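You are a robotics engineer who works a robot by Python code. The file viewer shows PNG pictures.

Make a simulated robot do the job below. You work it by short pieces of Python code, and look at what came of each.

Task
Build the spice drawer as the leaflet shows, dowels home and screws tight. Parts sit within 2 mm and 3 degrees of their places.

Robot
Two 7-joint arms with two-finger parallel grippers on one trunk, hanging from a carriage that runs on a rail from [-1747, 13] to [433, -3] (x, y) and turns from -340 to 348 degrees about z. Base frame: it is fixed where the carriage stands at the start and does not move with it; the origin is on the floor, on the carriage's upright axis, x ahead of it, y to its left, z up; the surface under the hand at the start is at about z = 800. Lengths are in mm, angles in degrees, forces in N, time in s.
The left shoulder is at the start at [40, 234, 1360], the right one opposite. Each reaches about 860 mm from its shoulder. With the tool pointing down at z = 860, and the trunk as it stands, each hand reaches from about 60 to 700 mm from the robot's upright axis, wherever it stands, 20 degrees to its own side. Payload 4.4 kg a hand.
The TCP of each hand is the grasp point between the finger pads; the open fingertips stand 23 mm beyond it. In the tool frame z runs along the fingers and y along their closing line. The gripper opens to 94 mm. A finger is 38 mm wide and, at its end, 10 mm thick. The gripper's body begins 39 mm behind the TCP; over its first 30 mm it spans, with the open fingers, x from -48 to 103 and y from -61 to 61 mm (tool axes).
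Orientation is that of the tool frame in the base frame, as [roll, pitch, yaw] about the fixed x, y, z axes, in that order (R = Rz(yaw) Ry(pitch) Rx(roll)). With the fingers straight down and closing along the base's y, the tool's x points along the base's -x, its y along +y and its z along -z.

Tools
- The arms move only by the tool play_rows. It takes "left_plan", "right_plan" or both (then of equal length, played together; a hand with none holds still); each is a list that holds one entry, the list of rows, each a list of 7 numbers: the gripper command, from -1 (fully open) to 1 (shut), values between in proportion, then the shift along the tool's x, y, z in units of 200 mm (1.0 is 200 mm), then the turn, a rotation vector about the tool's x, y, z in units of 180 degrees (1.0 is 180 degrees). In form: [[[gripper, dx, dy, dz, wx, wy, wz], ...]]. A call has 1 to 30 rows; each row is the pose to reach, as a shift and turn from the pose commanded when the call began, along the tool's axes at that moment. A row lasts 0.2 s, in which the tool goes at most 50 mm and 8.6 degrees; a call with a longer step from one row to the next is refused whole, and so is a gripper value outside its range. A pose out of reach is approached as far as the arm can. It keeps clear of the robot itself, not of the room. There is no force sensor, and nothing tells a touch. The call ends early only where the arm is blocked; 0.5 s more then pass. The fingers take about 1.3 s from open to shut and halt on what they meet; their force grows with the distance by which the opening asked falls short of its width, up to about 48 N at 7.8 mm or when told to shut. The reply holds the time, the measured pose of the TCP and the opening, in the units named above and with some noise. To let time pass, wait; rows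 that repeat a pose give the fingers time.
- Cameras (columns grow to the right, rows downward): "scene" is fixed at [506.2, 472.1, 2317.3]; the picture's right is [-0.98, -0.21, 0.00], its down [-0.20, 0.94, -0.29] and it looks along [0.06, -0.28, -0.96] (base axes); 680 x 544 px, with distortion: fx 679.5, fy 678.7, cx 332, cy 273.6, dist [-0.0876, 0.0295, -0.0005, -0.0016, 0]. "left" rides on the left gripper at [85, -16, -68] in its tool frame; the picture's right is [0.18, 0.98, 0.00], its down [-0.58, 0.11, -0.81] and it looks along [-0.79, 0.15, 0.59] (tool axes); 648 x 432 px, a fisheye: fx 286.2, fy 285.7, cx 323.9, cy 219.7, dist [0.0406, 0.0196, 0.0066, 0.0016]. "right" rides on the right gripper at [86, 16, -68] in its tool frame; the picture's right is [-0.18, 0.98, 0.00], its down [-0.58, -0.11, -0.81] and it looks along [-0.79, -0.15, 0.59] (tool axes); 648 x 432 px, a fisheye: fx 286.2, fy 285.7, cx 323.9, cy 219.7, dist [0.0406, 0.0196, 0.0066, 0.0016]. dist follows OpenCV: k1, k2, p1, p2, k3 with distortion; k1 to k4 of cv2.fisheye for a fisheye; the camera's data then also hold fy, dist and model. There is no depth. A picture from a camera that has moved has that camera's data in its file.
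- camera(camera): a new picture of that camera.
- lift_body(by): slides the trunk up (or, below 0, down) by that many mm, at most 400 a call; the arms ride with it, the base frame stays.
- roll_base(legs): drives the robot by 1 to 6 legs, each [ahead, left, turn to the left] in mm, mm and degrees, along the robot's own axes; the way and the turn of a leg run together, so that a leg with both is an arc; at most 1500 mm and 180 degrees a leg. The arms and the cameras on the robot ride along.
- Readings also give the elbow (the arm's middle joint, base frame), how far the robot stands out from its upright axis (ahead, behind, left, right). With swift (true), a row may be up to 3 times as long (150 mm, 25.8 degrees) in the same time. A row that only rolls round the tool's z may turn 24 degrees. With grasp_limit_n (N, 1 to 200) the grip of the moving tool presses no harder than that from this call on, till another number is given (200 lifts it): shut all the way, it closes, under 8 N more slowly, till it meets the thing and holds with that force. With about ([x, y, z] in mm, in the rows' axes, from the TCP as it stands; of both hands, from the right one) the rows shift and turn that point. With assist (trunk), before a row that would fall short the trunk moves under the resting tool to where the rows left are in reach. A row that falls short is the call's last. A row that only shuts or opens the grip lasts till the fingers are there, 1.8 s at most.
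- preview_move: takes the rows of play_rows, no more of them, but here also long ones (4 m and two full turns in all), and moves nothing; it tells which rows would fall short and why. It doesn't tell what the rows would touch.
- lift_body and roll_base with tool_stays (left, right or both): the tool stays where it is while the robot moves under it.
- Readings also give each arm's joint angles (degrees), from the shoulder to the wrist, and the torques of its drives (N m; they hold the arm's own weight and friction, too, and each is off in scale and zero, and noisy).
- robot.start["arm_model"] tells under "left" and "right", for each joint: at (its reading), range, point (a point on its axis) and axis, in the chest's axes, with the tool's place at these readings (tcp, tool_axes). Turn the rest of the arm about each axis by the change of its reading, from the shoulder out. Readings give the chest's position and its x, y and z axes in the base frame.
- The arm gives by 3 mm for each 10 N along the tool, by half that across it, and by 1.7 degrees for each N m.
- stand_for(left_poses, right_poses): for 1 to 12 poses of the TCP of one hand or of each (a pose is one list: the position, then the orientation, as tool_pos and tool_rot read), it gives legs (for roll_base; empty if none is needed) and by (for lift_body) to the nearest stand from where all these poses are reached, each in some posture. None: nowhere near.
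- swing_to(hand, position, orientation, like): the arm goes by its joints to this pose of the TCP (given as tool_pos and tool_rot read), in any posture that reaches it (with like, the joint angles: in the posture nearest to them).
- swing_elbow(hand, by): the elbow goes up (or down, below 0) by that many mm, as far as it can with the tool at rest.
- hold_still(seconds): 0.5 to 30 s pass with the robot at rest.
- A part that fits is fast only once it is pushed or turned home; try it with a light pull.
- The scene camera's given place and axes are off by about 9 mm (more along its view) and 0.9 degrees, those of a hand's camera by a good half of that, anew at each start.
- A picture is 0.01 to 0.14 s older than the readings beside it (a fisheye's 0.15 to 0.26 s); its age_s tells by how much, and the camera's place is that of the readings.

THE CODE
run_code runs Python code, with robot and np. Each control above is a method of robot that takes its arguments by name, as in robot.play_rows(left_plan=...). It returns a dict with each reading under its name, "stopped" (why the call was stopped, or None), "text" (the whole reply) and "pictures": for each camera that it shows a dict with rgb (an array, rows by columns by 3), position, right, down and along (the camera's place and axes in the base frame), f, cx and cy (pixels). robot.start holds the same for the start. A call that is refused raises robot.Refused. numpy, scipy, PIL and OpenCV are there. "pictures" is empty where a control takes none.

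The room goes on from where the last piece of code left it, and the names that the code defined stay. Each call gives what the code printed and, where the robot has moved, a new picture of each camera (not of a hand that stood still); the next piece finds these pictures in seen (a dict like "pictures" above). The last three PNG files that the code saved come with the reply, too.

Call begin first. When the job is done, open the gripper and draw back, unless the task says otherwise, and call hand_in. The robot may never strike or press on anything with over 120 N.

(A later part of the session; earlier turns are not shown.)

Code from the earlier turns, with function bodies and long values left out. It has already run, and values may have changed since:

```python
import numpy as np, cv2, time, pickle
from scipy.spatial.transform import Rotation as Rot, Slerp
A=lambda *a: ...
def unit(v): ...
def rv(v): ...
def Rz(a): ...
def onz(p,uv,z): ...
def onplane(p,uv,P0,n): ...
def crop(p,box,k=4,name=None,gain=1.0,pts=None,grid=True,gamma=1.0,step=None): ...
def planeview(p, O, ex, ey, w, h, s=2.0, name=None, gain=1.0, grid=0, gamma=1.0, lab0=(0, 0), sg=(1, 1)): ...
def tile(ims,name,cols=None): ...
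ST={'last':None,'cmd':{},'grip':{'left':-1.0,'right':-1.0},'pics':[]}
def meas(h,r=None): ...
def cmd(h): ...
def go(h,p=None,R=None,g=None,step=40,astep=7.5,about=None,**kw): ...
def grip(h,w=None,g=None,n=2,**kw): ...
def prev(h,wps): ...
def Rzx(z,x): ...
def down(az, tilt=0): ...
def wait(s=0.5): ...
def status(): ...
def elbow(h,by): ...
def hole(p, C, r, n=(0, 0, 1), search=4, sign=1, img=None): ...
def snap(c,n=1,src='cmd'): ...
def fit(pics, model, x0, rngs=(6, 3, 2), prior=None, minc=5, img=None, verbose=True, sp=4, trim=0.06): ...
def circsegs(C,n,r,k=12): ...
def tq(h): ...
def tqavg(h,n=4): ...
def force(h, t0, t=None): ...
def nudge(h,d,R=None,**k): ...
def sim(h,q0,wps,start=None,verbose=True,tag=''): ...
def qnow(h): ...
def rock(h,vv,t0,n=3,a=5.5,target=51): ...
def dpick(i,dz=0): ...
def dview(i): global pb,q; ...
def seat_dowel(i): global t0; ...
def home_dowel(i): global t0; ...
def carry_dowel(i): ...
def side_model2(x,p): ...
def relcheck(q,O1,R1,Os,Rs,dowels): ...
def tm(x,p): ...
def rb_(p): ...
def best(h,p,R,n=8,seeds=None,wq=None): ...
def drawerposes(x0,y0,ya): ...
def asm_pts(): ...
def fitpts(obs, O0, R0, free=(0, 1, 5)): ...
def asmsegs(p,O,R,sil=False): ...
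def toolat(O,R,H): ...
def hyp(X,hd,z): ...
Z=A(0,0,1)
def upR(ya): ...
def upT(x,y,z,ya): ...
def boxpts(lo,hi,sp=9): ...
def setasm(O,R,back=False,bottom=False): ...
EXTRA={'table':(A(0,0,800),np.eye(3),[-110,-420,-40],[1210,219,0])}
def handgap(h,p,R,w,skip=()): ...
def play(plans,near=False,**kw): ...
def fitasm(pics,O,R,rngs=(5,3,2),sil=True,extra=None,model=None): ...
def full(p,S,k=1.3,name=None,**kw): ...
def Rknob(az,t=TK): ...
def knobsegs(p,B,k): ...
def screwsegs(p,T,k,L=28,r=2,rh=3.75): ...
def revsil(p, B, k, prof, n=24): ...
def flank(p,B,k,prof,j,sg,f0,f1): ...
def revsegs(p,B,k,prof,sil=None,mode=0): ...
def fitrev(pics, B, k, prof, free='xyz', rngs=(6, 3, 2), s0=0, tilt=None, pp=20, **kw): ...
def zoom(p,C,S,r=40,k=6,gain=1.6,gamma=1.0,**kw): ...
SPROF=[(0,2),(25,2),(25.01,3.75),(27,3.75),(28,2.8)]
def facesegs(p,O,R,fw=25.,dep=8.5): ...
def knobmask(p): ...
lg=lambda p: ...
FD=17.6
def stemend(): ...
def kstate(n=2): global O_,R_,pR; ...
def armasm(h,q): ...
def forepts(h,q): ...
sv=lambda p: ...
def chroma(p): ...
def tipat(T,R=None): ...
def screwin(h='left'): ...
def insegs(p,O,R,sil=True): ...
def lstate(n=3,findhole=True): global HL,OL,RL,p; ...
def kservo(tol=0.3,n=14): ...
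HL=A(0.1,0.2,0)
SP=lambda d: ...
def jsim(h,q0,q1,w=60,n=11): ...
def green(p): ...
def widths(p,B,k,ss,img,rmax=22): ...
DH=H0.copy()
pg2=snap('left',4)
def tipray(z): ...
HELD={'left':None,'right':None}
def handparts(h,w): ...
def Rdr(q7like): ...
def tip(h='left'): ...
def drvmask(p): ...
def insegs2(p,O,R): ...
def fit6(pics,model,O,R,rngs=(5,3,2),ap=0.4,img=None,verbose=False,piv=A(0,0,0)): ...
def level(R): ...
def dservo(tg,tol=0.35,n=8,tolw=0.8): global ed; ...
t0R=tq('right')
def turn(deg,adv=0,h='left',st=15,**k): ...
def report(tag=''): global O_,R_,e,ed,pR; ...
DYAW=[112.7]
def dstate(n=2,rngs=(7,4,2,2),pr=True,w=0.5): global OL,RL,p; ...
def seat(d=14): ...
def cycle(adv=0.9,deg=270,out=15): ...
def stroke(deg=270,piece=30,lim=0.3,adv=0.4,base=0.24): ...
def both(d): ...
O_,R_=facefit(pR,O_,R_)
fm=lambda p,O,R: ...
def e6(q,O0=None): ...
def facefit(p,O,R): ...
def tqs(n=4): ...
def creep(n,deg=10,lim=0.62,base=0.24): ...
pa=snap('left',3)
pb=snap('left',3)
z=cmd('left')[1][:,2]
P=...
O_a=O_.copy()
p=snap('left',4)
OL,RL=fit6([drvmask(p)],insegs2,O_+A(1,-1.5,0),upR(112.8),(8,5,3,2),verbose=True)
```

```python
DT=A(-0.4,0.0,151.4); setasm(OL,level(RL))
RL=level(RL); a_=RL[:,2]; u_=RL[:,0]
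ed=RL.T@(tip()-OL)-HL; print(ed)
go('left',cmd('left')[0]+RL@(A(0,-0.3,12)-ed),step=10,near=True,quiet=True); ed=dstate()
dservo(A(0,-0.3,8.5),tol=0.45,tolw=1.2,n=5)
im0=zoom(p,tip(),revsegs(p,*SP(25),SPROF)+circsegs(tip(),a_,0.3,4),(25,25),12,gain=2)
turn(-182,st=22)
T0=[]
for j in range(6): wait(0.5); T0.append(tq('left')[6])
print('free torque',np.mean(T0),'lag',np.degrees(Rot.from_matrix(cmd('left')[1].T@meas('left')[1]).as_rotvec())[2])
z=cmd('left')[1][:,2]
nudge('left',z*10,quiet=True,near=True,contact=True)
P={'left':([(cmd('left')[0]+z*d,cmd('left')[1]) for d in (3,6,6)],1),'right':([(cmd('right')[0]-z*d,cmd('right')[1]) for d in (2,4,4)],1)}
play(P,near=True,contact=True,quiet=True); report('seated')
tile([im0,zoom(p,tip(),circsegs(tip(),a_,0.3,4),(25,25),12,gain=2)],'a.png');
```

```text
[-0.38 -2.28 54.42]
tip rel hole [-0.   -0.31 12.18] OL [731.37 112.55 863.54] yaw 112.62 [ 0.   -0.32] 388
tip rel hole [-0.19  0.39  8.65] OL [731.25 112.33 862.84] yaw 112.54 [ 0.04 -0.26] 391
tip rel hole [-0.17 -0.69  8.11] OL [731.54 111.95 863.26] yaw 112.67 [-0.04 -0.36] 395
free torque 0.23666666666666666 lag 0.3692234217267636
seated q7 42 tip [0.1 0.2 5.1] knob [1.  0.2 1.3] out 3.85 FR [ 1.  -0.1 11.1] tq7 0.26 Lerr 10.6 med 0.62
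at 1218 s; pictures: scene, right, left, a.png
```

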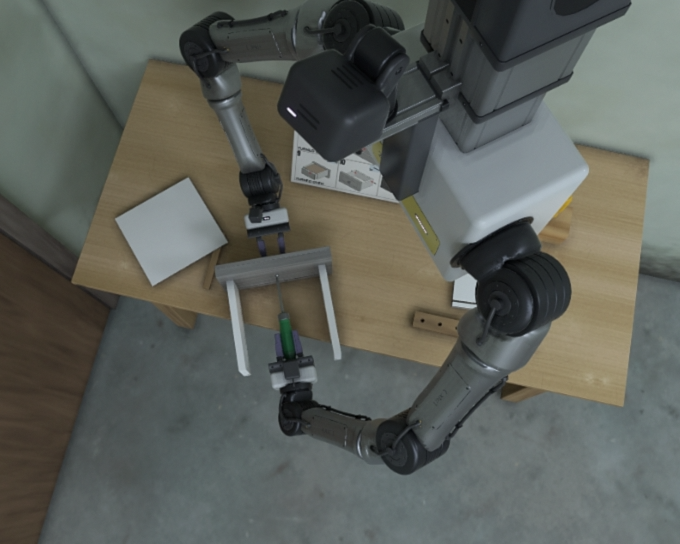

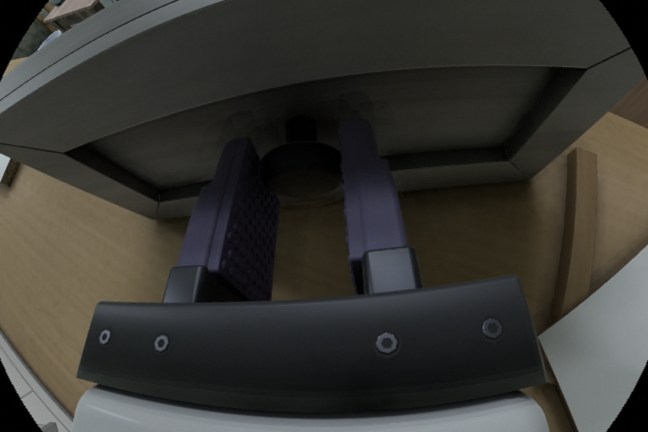

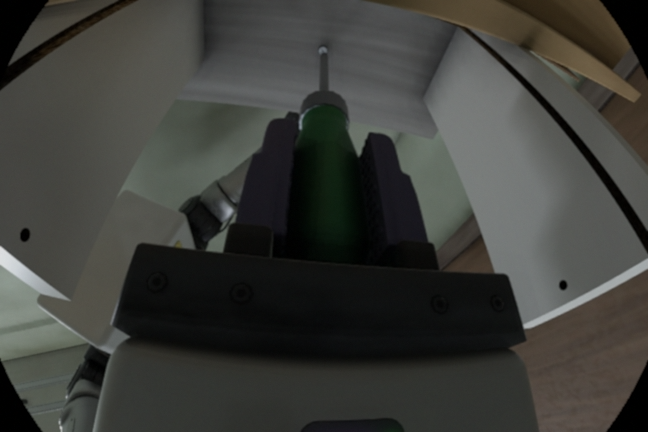

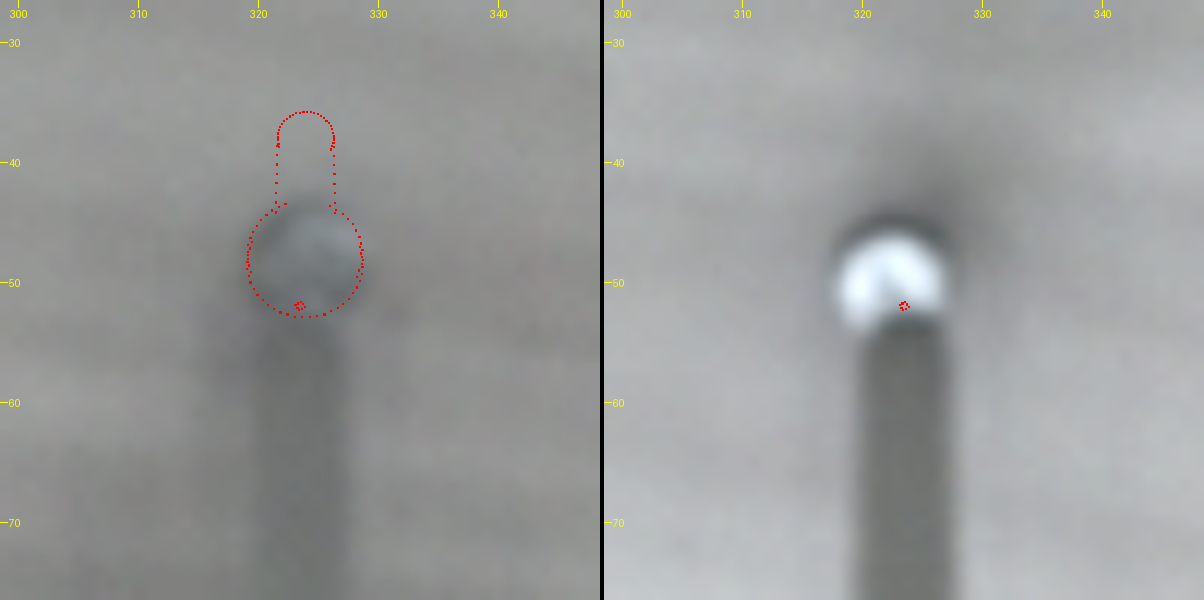

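```python
def preload(dl,dr):
    z=cmd('left')[1][:,2]; n=int(max(abs(dl),abs(dr))/3)+1
    P={'left':([(cmd('left')[0]+z*dl*min(1,(i+1)/n),cmd('left')[1]) for i in range(n+1)],1),'right':([(cmd('right')[0]-z*dr*min(1,(i+1)/n),cmd('right')[1]) for i in range(n+1)],1)}
    play(P,near=True,contact=True,quiet=True)
preload(-8,-4); nudge('left',-z*6,quiet=True,near=True,contact=True)
nudge('left',cmd('left')[1]@A(2.0,-0.6,0),quiet=True,near=True,contact=True); ed=dstate(3)
ims=[zoom(p,tip(),circsegs(tip(),a_,0.3,4),(15,15),16,gain=1.6)]
nudge('left',z*5,quiet=True,near=True,contact=True); ed=dstate(3); ims.append(zoom(p,tip(),circsegs(tip(),a_,0.3,4),(15,15),16,gain=1.6))
print(RL[:,2]@(meas('left')[0]-cmd('left')[0]))
tile(ims,'a.png');
```

```text
tip rel hole [ 1.93 -2.24  7.99] OL [733.56 110.75 863.68] yaw 112.40 [-0.3  -0.51] 199
tip rel hole [ 1.   -1.87  2.93] OL [732.71 110.47 863.27] yaw 112.52 [-0.49 -0.34] 218
0.6416558615620763
at 1222 s; pictures: scene, left, a.png
```

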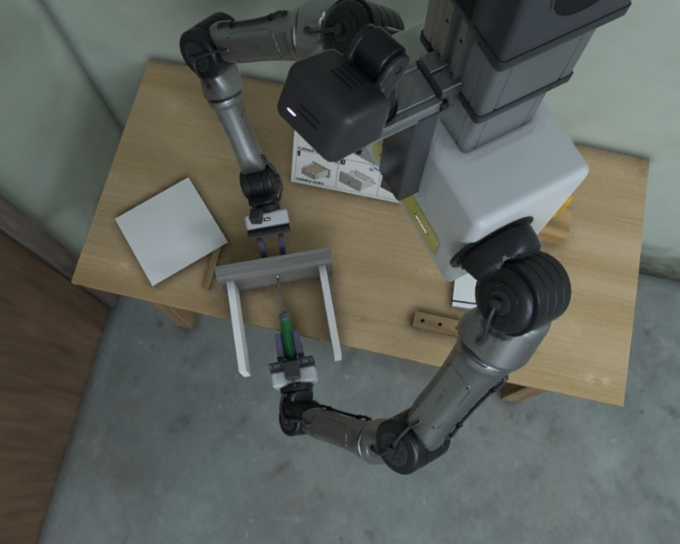

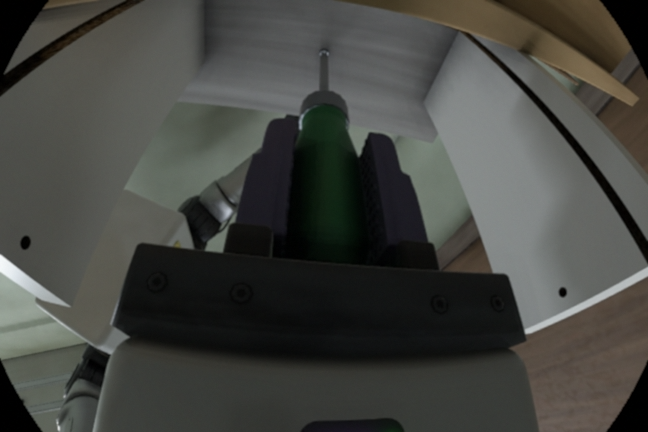

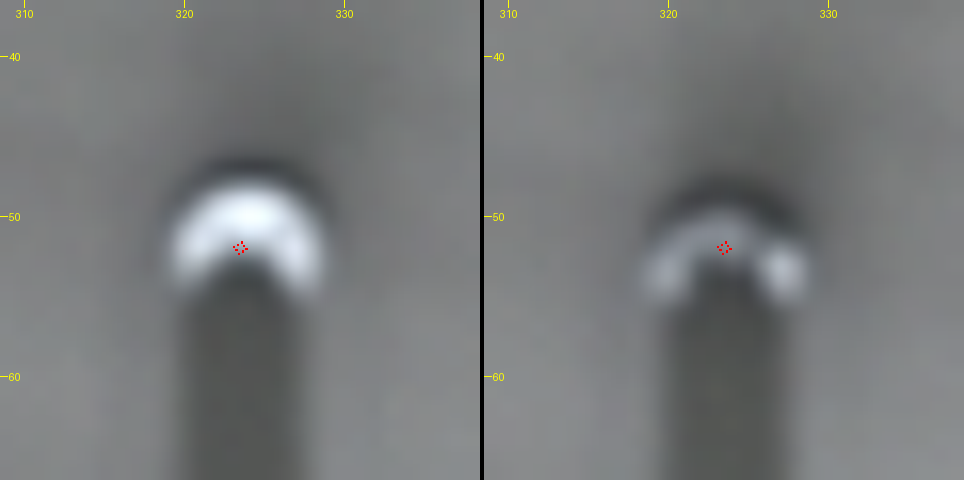

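```python
preload(10,4); report('seated'); ims=[zoom(p,tip(),None,(12,12),12,gain=1.6)]
def creep(n,deg=8,lim=0.8,base=0.24,ims=None):
    for i in range(n):
        turn(deg,0,st=4); T=[];L=[]
        for j in range(6):
            if j: wait(0.5)
            T.append(tq('left')[6]); L.append(np.degrees(Rot.from_matrix(cmd('left')[1].T@meas('left')[1]).as_rotvec())[2])
        d=base-np.mean(T); print('q7 %.0f torque %.2f lag %.2f Lerr %.1f open %.1f'%(qnow('left')[6],d,np.mean(L),RL[:,2]@(meas('left')[0]-cmd('left')[0]),ST['last']['left_opening']),'R',tq('right')[6])
        if ims is not None: ims.append(zoom(snap('left',2),tip(),None,(12,12),12,gain=1.6))
        if d>lim: break
creep(5,ims=ims); e=kstate(); tile(ims,'a.png');
```

```text
seated q7 42 tip [ 1.  -1.9  2.9] knob [1.  0.2 1.3] out 1.63 FR [ 1.4  3.6 10.6] tq7 0.24 Lerr 10.2 med 0.62
q7 35 torque 0.44 lag -0.68 Lerr 9.7 open 27.0 R -0.06
q7 28 torque 0.46 lag -0.70 Lerr 9.3 open 27.0 R -0.21
q7 20 torque 0.57 lag -0.71 Lerr 7.7 open 27.1 R -0.26
q7 12 torque 0.17 lag -0.46 Lerr 7.4 open 27.1 R -0.3
q7 5 torque 0.48 lag -0.55 Lerr 7.1 open 27.1 R -0.06
stem rel hole [-3.71  3.59  0.93] drawer [725.02 115.57 858.54] yaw 113.68
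at 1242 s; pictures: scene, left, a.png
```

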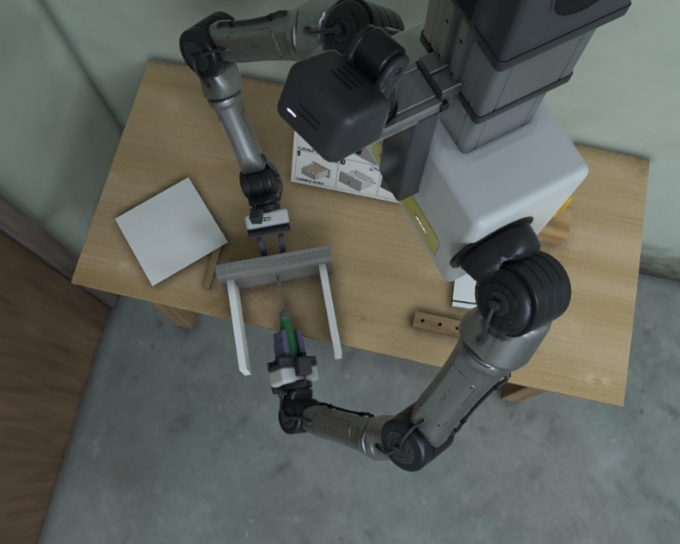

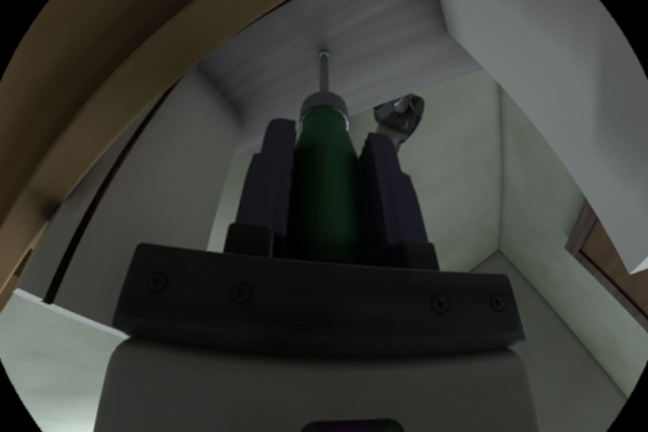

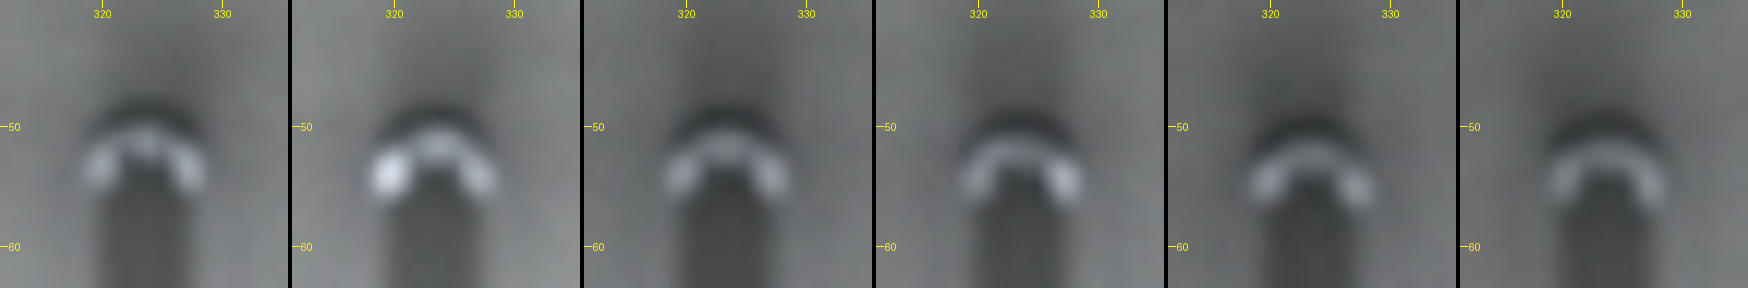

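```python
pR=snap('right',4)
best_=None
pc,Rc=pR['cmd']; S=stemend()
for ro in (0,-2,2,-4,4):
    R0=rv(a_*ro)@upR(112.6); O1,R1=fit6([knobmask(pR)],fm,S+R0@A(-0.8,0,FD-1.5),R0,(8,5,3,2),ap=5); sc=(abs(fit.r.fun)<0.4).sum()
    if best_ is None or sc>best_[0]: best_=(sc,O1,R1)
sc,O_,R_=best_; print(sc,R_.T@(S-O_)+A(0,-0.1,FD),O_,R_.T@np.degrees(Rot.from_matrix(R_@level(R_).T).as_rotvec()))
full(pR,facesegs(pR,O_,R_,29.55),2.0,'a.png',gain=2.5)
p=snap('left',3); tile([crop(q,(290,35,360,135),7,gain=2.2) for q in (pa,pb,p)],'b.png');
```

```text
252 [ 0.9  -0.29  4.44] [730.9  114.26 862.31] [-0.46  0.    0.19]
at 1243 s; pictures: a.png, b.png
```

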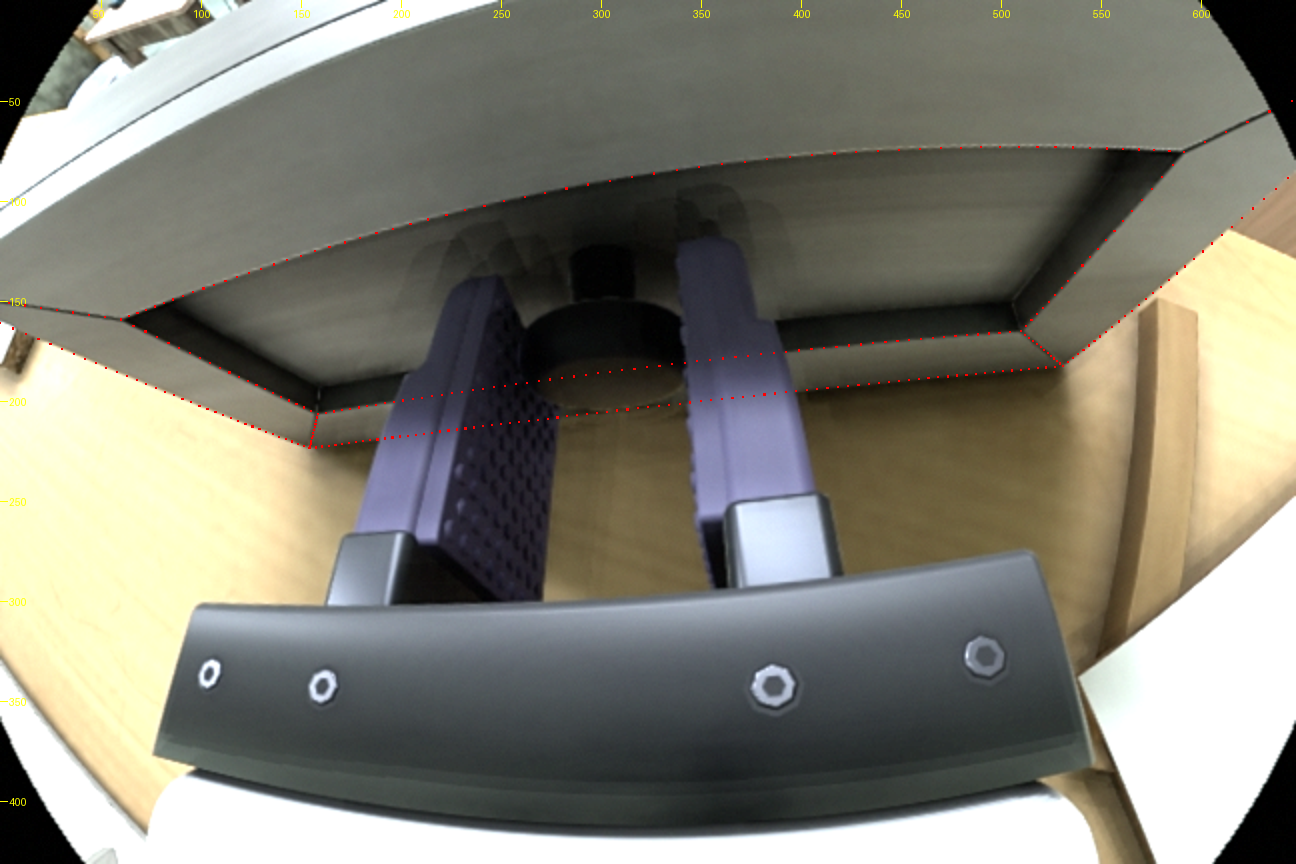

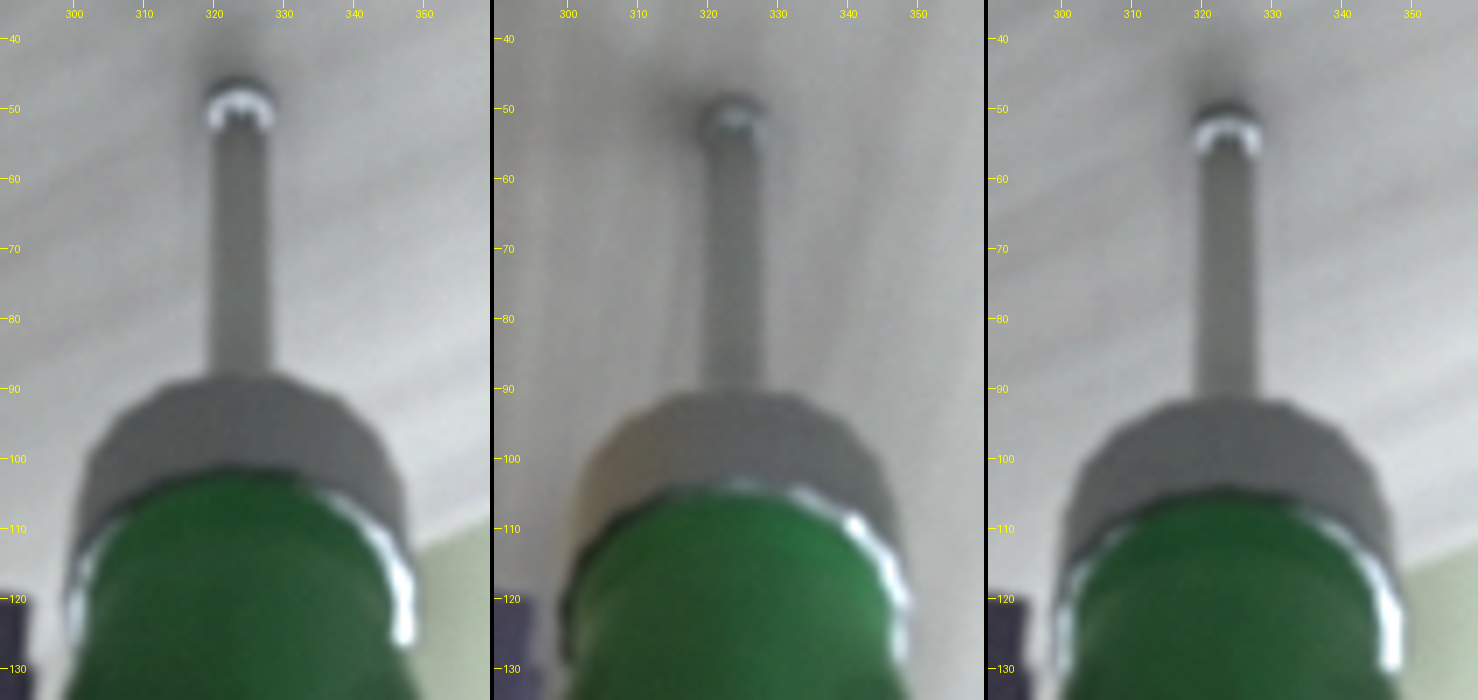

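```python
turn(-1.5,st=2); preload(-9,-4); z=cmd('left')[1][:,2]
nudge('left',-z*20,quiet=True,near=True,contact=True)
DT=A(-1.6,0,150.2)
go('left',cmd('left')[0]-z*70+Z*25,step=20,near=True,quiet=True)
Wr=[(A(600,380,975),Rzx(-a_-Z*0.1,u_-Z)),(A(500,340,975),down(113,75)),(A(330,240,975),down(113,65)),(A(215,80,995),down(112,50)),(A(230,-70,1050),down(110,5)),(A(246,-159,1045),down(106))]
go('left',*Wr[0],step=25); elbow('left',110)
q=sim('left',qnow('left'),Wr[1:]); prev('left',Wr[1:]);
```

```text
left t=1251.0 pos [601.6 380.8 975.5] err [1.6 0.8 0.5] rerr [-0.2  -0.4   0.07] open 27.0 q [50, 46, -102, 79, -9, 65, 89] 
left t=1252.7 pos [601.4 380.8 975.7] err [1.4 0.8 0.7] rerr [-0.16 -0.28  0.14] open 27.0 q [73, 35, -146, 80, 27, 69, 64] 
  elbow [409.7, 546.3, 1291.0] None
 left [500. 340. 975.] q [71, 52, -142, 100, 10, 48, 19] elb [ 306.  563. 1305.] clr 205 cam/table e 0 mg 2
 left [330. 240. 975.] q [59, 69, -146, 120, -3, 25, 7] elb [ 182.  541. 1311.] clr 143 cam/table e 0 mg 1
 left [215.  80. 995.] q [-2, 72, -111, 133, -27, -14, 3] elb [  79.  461. 1267.] clr 128 cam/table e 0 mg 3
 left [ 230.  -70. 1050.] q [-32, 31, -109, 134, -41, -104, -14] elb [  62.  214. 1128.] clr 184 cam/table e 0 mg 3
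 left [ 246. -159. 1045.] q [-37, 16, -108, 117, -42, -110, -18] elb [  89.  114. 1119.] clr 122 body/leaflet e 0 mg 5
every row is in reach
at 1253 s; pictures: scene, left
```

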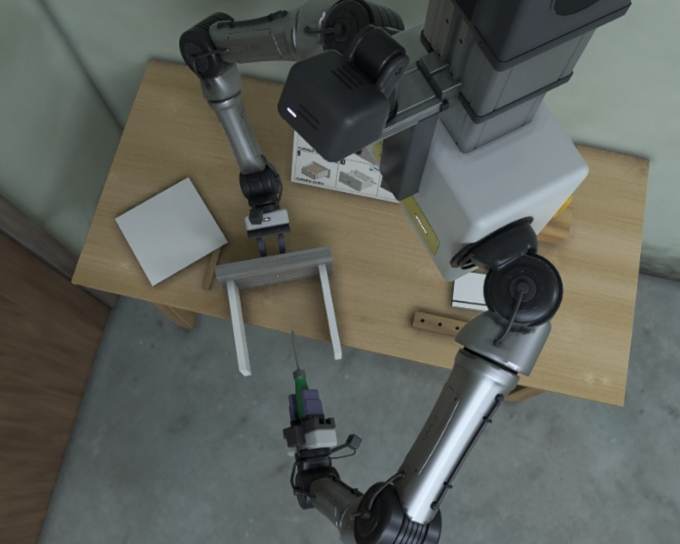

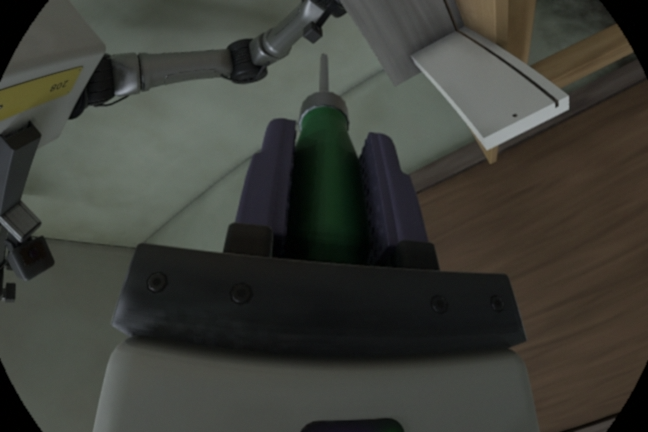

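```python
for w in Wr[1:4]:
    go('left',*w,step=30,astep=6); print('   elbow',ST['last']['left_elbow'])
go('left',*Wr[4],step=30,astep=6); print('   elbow',ST['last']['left_elbow'])
if qnow('left')[2]<-100: elbow('left',35)
# driver's axis in the hand: handle centre at the TCP, tip at DT
kD=unit(DT-A(-0.3,0,0))
Rd0=down(106); Rd=Rd0@rv(np.degrees(np.cross(kD,[0,0,1]))); print(Rd@kD)
go('left',DH+Z*22-Rd@DT,Rd,step=20); wait(0.5); p=snap('left',3)
h_=hole(p,DH,5,Z,search=5); print(h_,tip())
zoom(p,DH,circsegs(h_[0],Z,5)+circsegs(tip(),Z,0.3,4),(25,30),10).save('a.png')
```

```text
left t=1255.4 pos [499.1 340.2 975.4] err [-0.9  0.2  0.4] rerr [ 0.03  0.18 -0.28] open 27.0 q [60, 57, -125, 100, -6, 48, 33] 
   elbow [257.5, 550.5, 1283.5]
left t=1257.3 pos [329.7 241.5 976.6] err [-0.3  1.5  1.6] rerr [-0.16  0.12  0.04] open 27.0 q [42, 74, -124, 120, -24, 27, 27] 
   elbow [141.6, 517.5, 1305.1]
left t=1259.1 pos [215.8  81.1 994.5] err [ 0.8  1.1 -0.5] rerr [-0.09 -0.04 -0.2 ] open 27.0 q [12, 70, -126, 132, -39, -16, 17] 
   elbow [100.3, 471.9, 1258.6]
left t=1261.2 pos [ 229.3  -69.6 1049.4] err [-0.7  0.4 -0.6] rerr [ 0.16 -0.15  0.02] open 27.0 q [-27, 30, -114, 134, -39, -107, -11] 
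   elbow [80.1, 221.5, 1114.0]
left t=1262.2 pos [ 229.9  -69.6 1050.5] err [-0.1  0.4  0.5] rerr [ 0. -0.  0.] open 27.0 q [-38, 33, -102, 134, -44, -100, -19] 
  elbow [38.3, 205.3, 1151.4] None
[ 0. -0. -1.]
left t=1263.6 pos [ 244.2 -156.2 1042. ] err [-0.13  0.99 -0.3 ] rerr [-0.13 -0.25 -0.1 ] open 27.0 q [-44, 18, -100, 117, -49, -103, -24] 
(array([ 244.19, -158.43,  870.09]), np.float64(5.032722114320125), 0.18372429823176237, 47.41966855567543) [ 244.41 -157.48  892.09]
at 1264 s; pictures: scene, left, a.png
```

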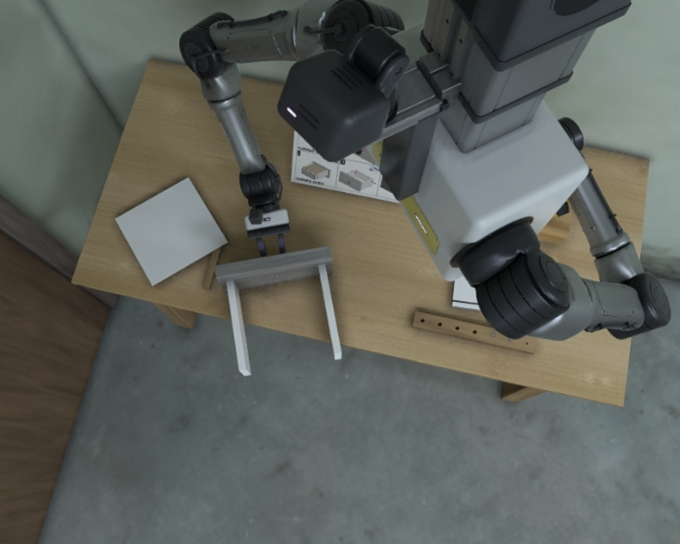

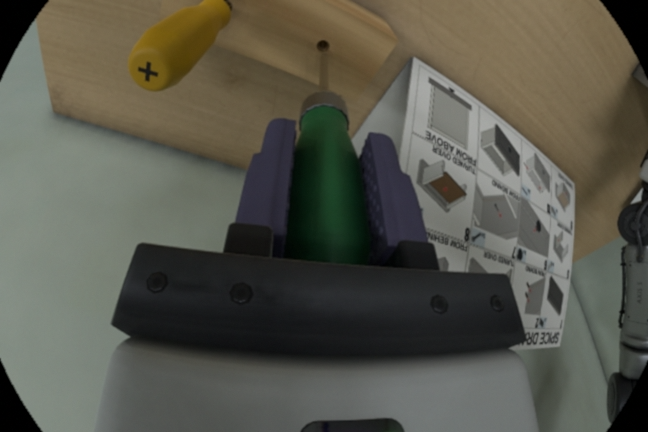

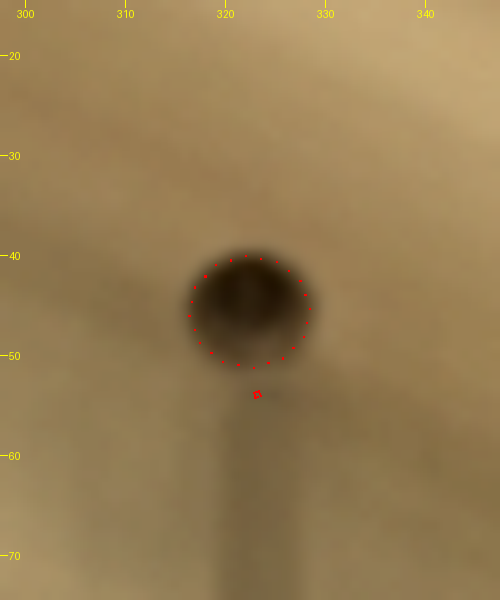

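```python
Hh=h_[0].copy(); t0=tqavg('left',2)
for zt in (876,864,840,815,808,806):
    go('left',A(Hh[0],Hh[1],zt)-Rd@DT,Rd,step=7,near=True,quiet=True,contact=True); err=meas('left')[0]-cmd('left')[0]; print(zt,err)
    if err[2]>3: break
p=snap('left',2)
if zt<810:
    grip('left',50); go('left',cmd('left')[0]+Z*80,step=15,near=True); HELD['left']=None
    EXTRA['green']=(A(246,-159,871),np.eye(3),[-20,-20,0],[20,20,126])
wait(0.5); p2=snap('left',2); tile([crop(q,(0,0,648,432),1.2,gain=1.4) for q in (p,p2)],'a.png');
```

```text
876 [-0.7   1.84 -0.11]
864 [-0.6   1.54  0.39]
840 [-0.1   1.34 -0.51]
815 [-1.6   0.94 -1.31]
808 [-0.1   0.54  2.09]
806 [-0.2   0.44  3.99]
left t=1270.8 pos [ 243.5 -157.1  957.5] err [-0.6   1.04  1.29] rerr [-0.24  0.14 -0.1 ] open 49.7 q [-40, 18, -94, 107, -42, -92, -20] 
left t=1272.4 pos [ 243.3 -158.1 1036.8] err [-0.8   0.04  0.59] rerr [-0.24  0.14  0.  ] open 49.7 q [-44, 18, -99, 117, -48, -102, -24]
at 1273 s; pictures: scene, left, a.png
```

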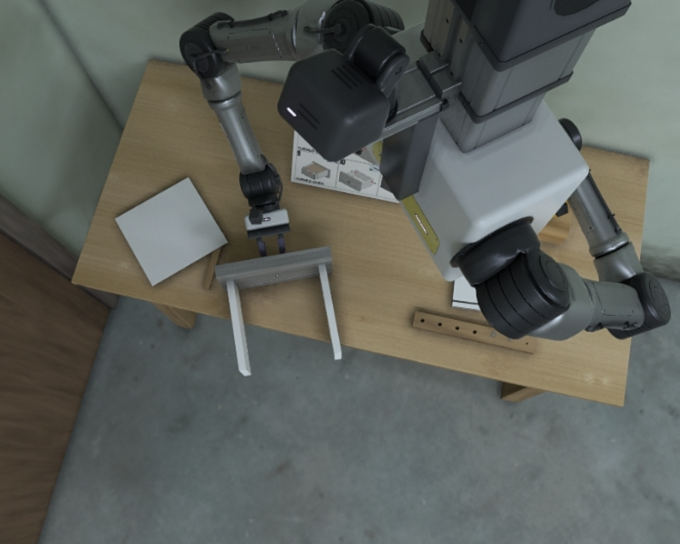

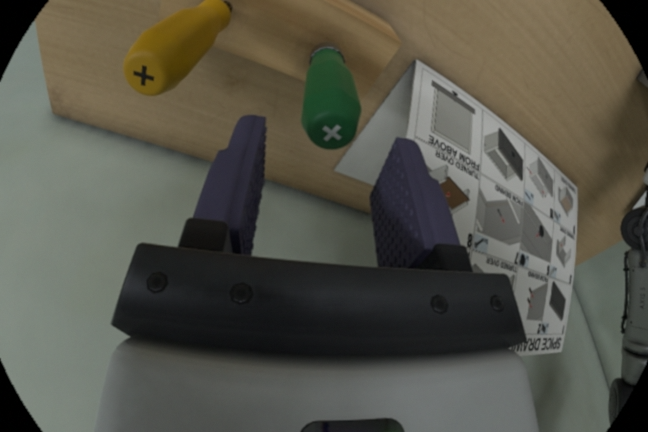

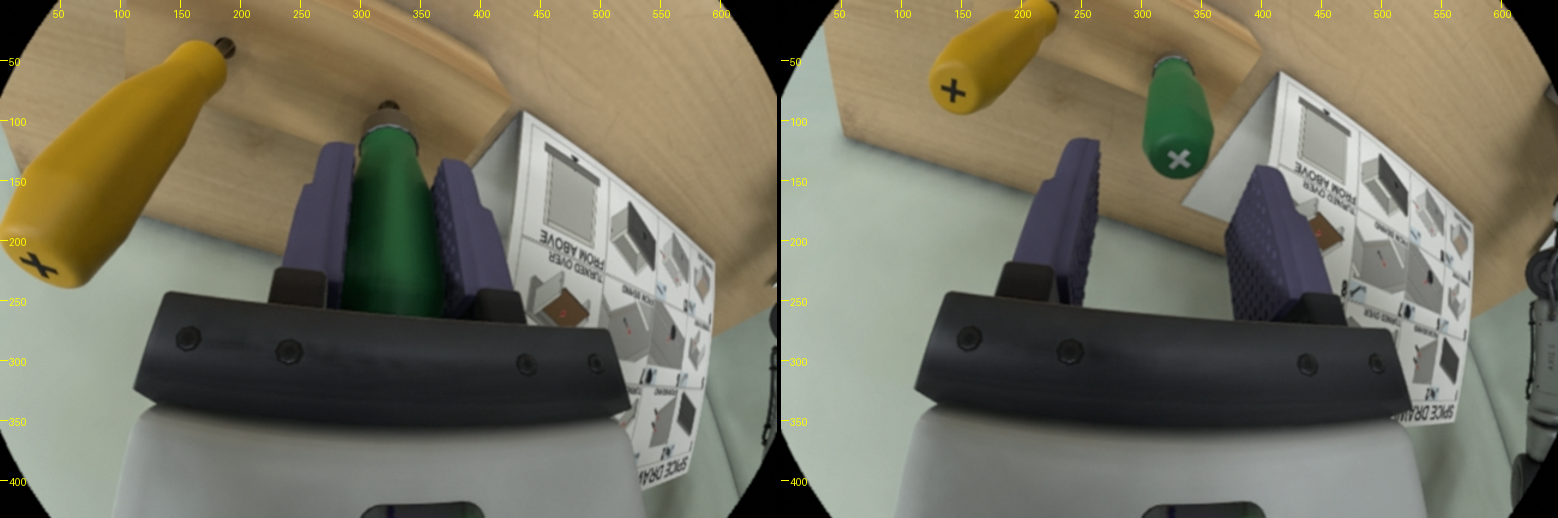

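```python
EXTRA['rack']=(A(0,0,800),np.eye(3),[134,112,0],[413,152,18]); EXTRA['screws']=(A(0,0,800),np.eye(3),[188,126,0],[240,138,38])
V=[(A(250,-20,985),down(110,0)),(A(240,40,930),down(110,0)),(A(160,30,890),down(170,25)),(A(205,150,890),down(110,20))]
sim('left',qnow('left'),[(A(235,-70,1040),down(110))]+V); prev('left',[(A(235,-70,1040),down(110))]+V)
go('left',A(235,-70,1040),down(110),quiet=True); grip('left',94,quiet=True)
pics=[]
for T,R in V:
    go('left',T,R,quiet=True); wait(0.5); pics.append(snap('left',3))
tile([crop(q,(0,0,648,432),1.2,gain=1.4) for q in pics],'a.png',2); status()
```

```text
left [ 235.  -70. 1040.] q [-42, 30, -96, 131, -46, -101, -23] elb [  31.  182. 1160.] clr 159 body/leaflet e 0 mg 13
 left [250. -20. 985.] q [-35, 36, -90, 131, -36, -94, -22] elb [  44.  234. 1148.] clr 161 body/drivers e 0 mg 13
 left [240.  40. 930.] q [-30, 44, -86, 128, -27, -83, -19] elb [  49.  297. 1159.] clr 155 body/table e 0 mg 14
 left [160.  30. 890.] q [-47, 50, -76, 108, -70, -47, 72] elb [  -3.  291. 1225.] clr 94 cam/table e 0 mg 18
 left [205. 150. 890.] q [-9, 67, -97, 123, -14, -39, -9] elb [  77.  440. 1238.] clr 95 cam/table e 0 mg 21
every row is in reach
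left t=1283.5 pos [203.1 150.1 890.9] err [-1.9  0.1  0.9] rerr [ 0.06 -0.18 -0.03] open 93.8 q [-13, 68, -92, 124, -12, -38, -13] 
   elbow [64.7, 433.1, 1241.9] tq [-5.8, 11.2, -0.62, 6.41, -0.24, 0.12, 0.27]
right t=1283.5 pos [755.   61.6 867.6] err [ 2.44 -0.25  1.97] rerr [ 0.15 -0.14 -0.14] open 29.9 q [45, 45, -124, 92, -123, -35, -17] 
   elbow [913.1, -228.0, 1196.6] tq [10.56, 2.49, 3.13, 5.31, -0.11, -1.75, -0.07]
robot [428.6, -5.3, 39.4] chest [428.7, -3.7, 1408.7]
at 1284 s; pictures: scene, left, a.png
```

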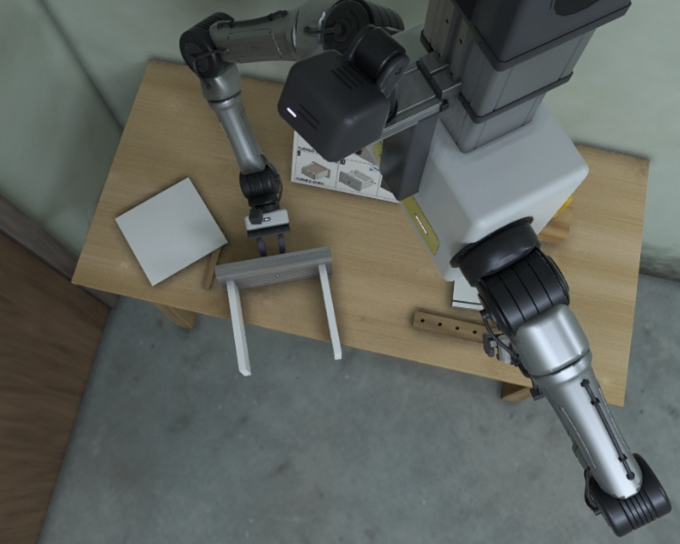

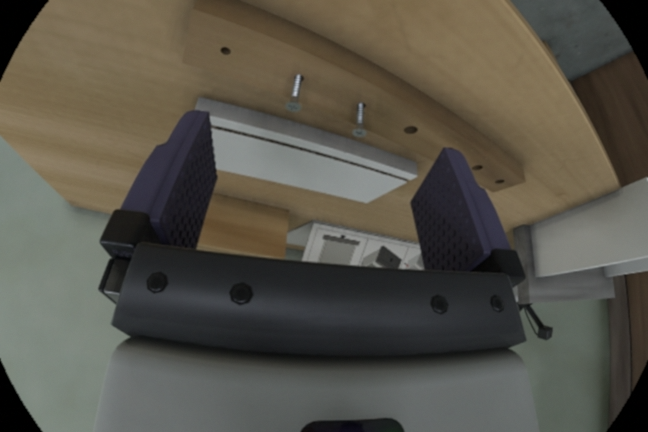

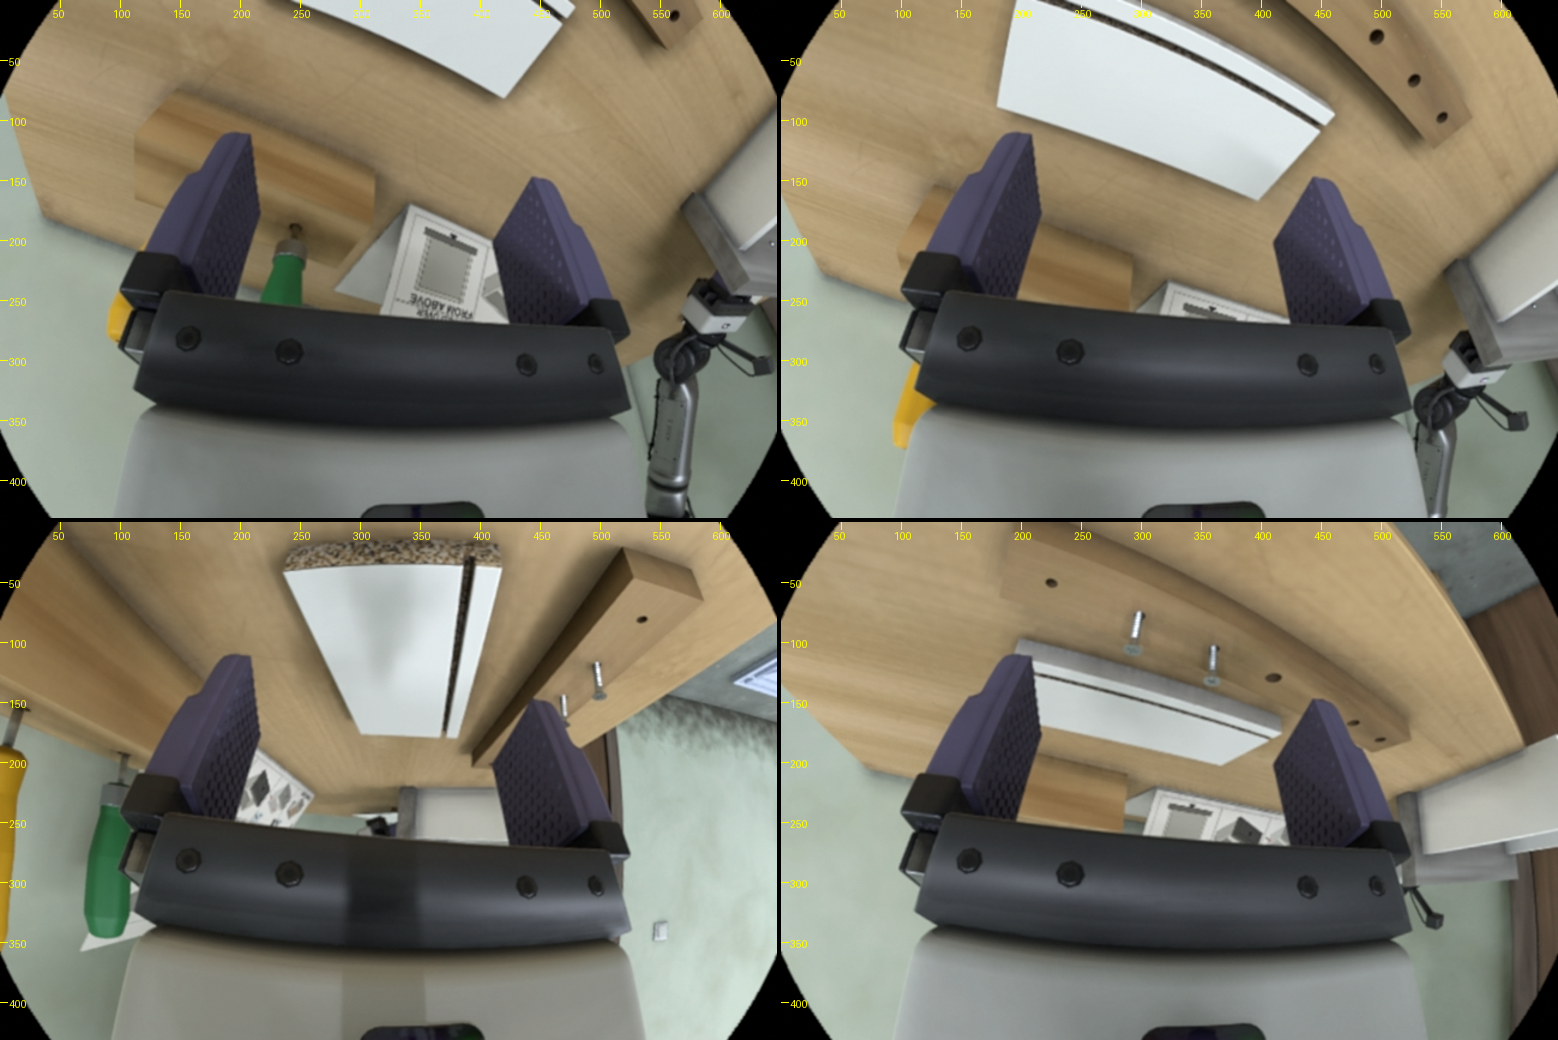

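```python
go('left',A(110,25,870),down(180,35),quiet=True); wait(0.5); pics.append(snap('left',4))
c=[onz(pics[2],uv,815)[0] for uv in [(236,42),(417,38),(381,179),(302,177)]]; print(np.round(c,1))
C0=np.mean(c,0); ya=np.degrees(np.arctan2(*(c[2]+c[3]-c[0]-c[1])[[1,0]])); print(C0,ya)
def backm(x,p):
    O=A(x[0],x[1],x[5]); R=Rz(x[2]); L,Wd=x[3]/2,x[4]/2; P=lambda a,b,z=0:O+R@A(a,b,z)
    return [(P(-L,-Wd),P(L,-Wd),0),(P(-L,Wd),P(L,Wd),0),(P(-L,-Wd),P(-L,Wd),0),(P(L,-Wd),P(L,Wd),0),(P(-L+2,Wd-x[6]),P(L-2,Wd-x[6]),'d')]
xb=fit(pics,backm,[C0[0],C0[1],ya,190,85.2,814.8,12.7],rngs=(6,3,2))
OB=A(xb[0],xb[1],xb[5]); RB=Rz(xb[2])
planeview(pics[-1],OB+RB@A(-xb[3]/2,50,4),RB@A(0,-1,0),-Z,100,24,12,'a.png',gain=1.6,grid=10)
tile([full(q,backm(xb,q),1.0) for q in pics[1:]],'b.png',2)
crop(pics[3],(275,60,385,150),9,'c.png',gain=1.6);
```

```text
[[153.9 -17.3 815. ]
 [146.1  65.7 815. ]
 [329.5  81.2 815. ]
 [340.9  -0.5 815. ]]
[242.6   32.27 815.  ] 5.003804656195732
fit [244.39  31.37   4.58 188.39  85.51 814.23  12.25] n 634 med px 0.36
at 1287 s; pictures: scene, left, a.png, b.png, c.png
```

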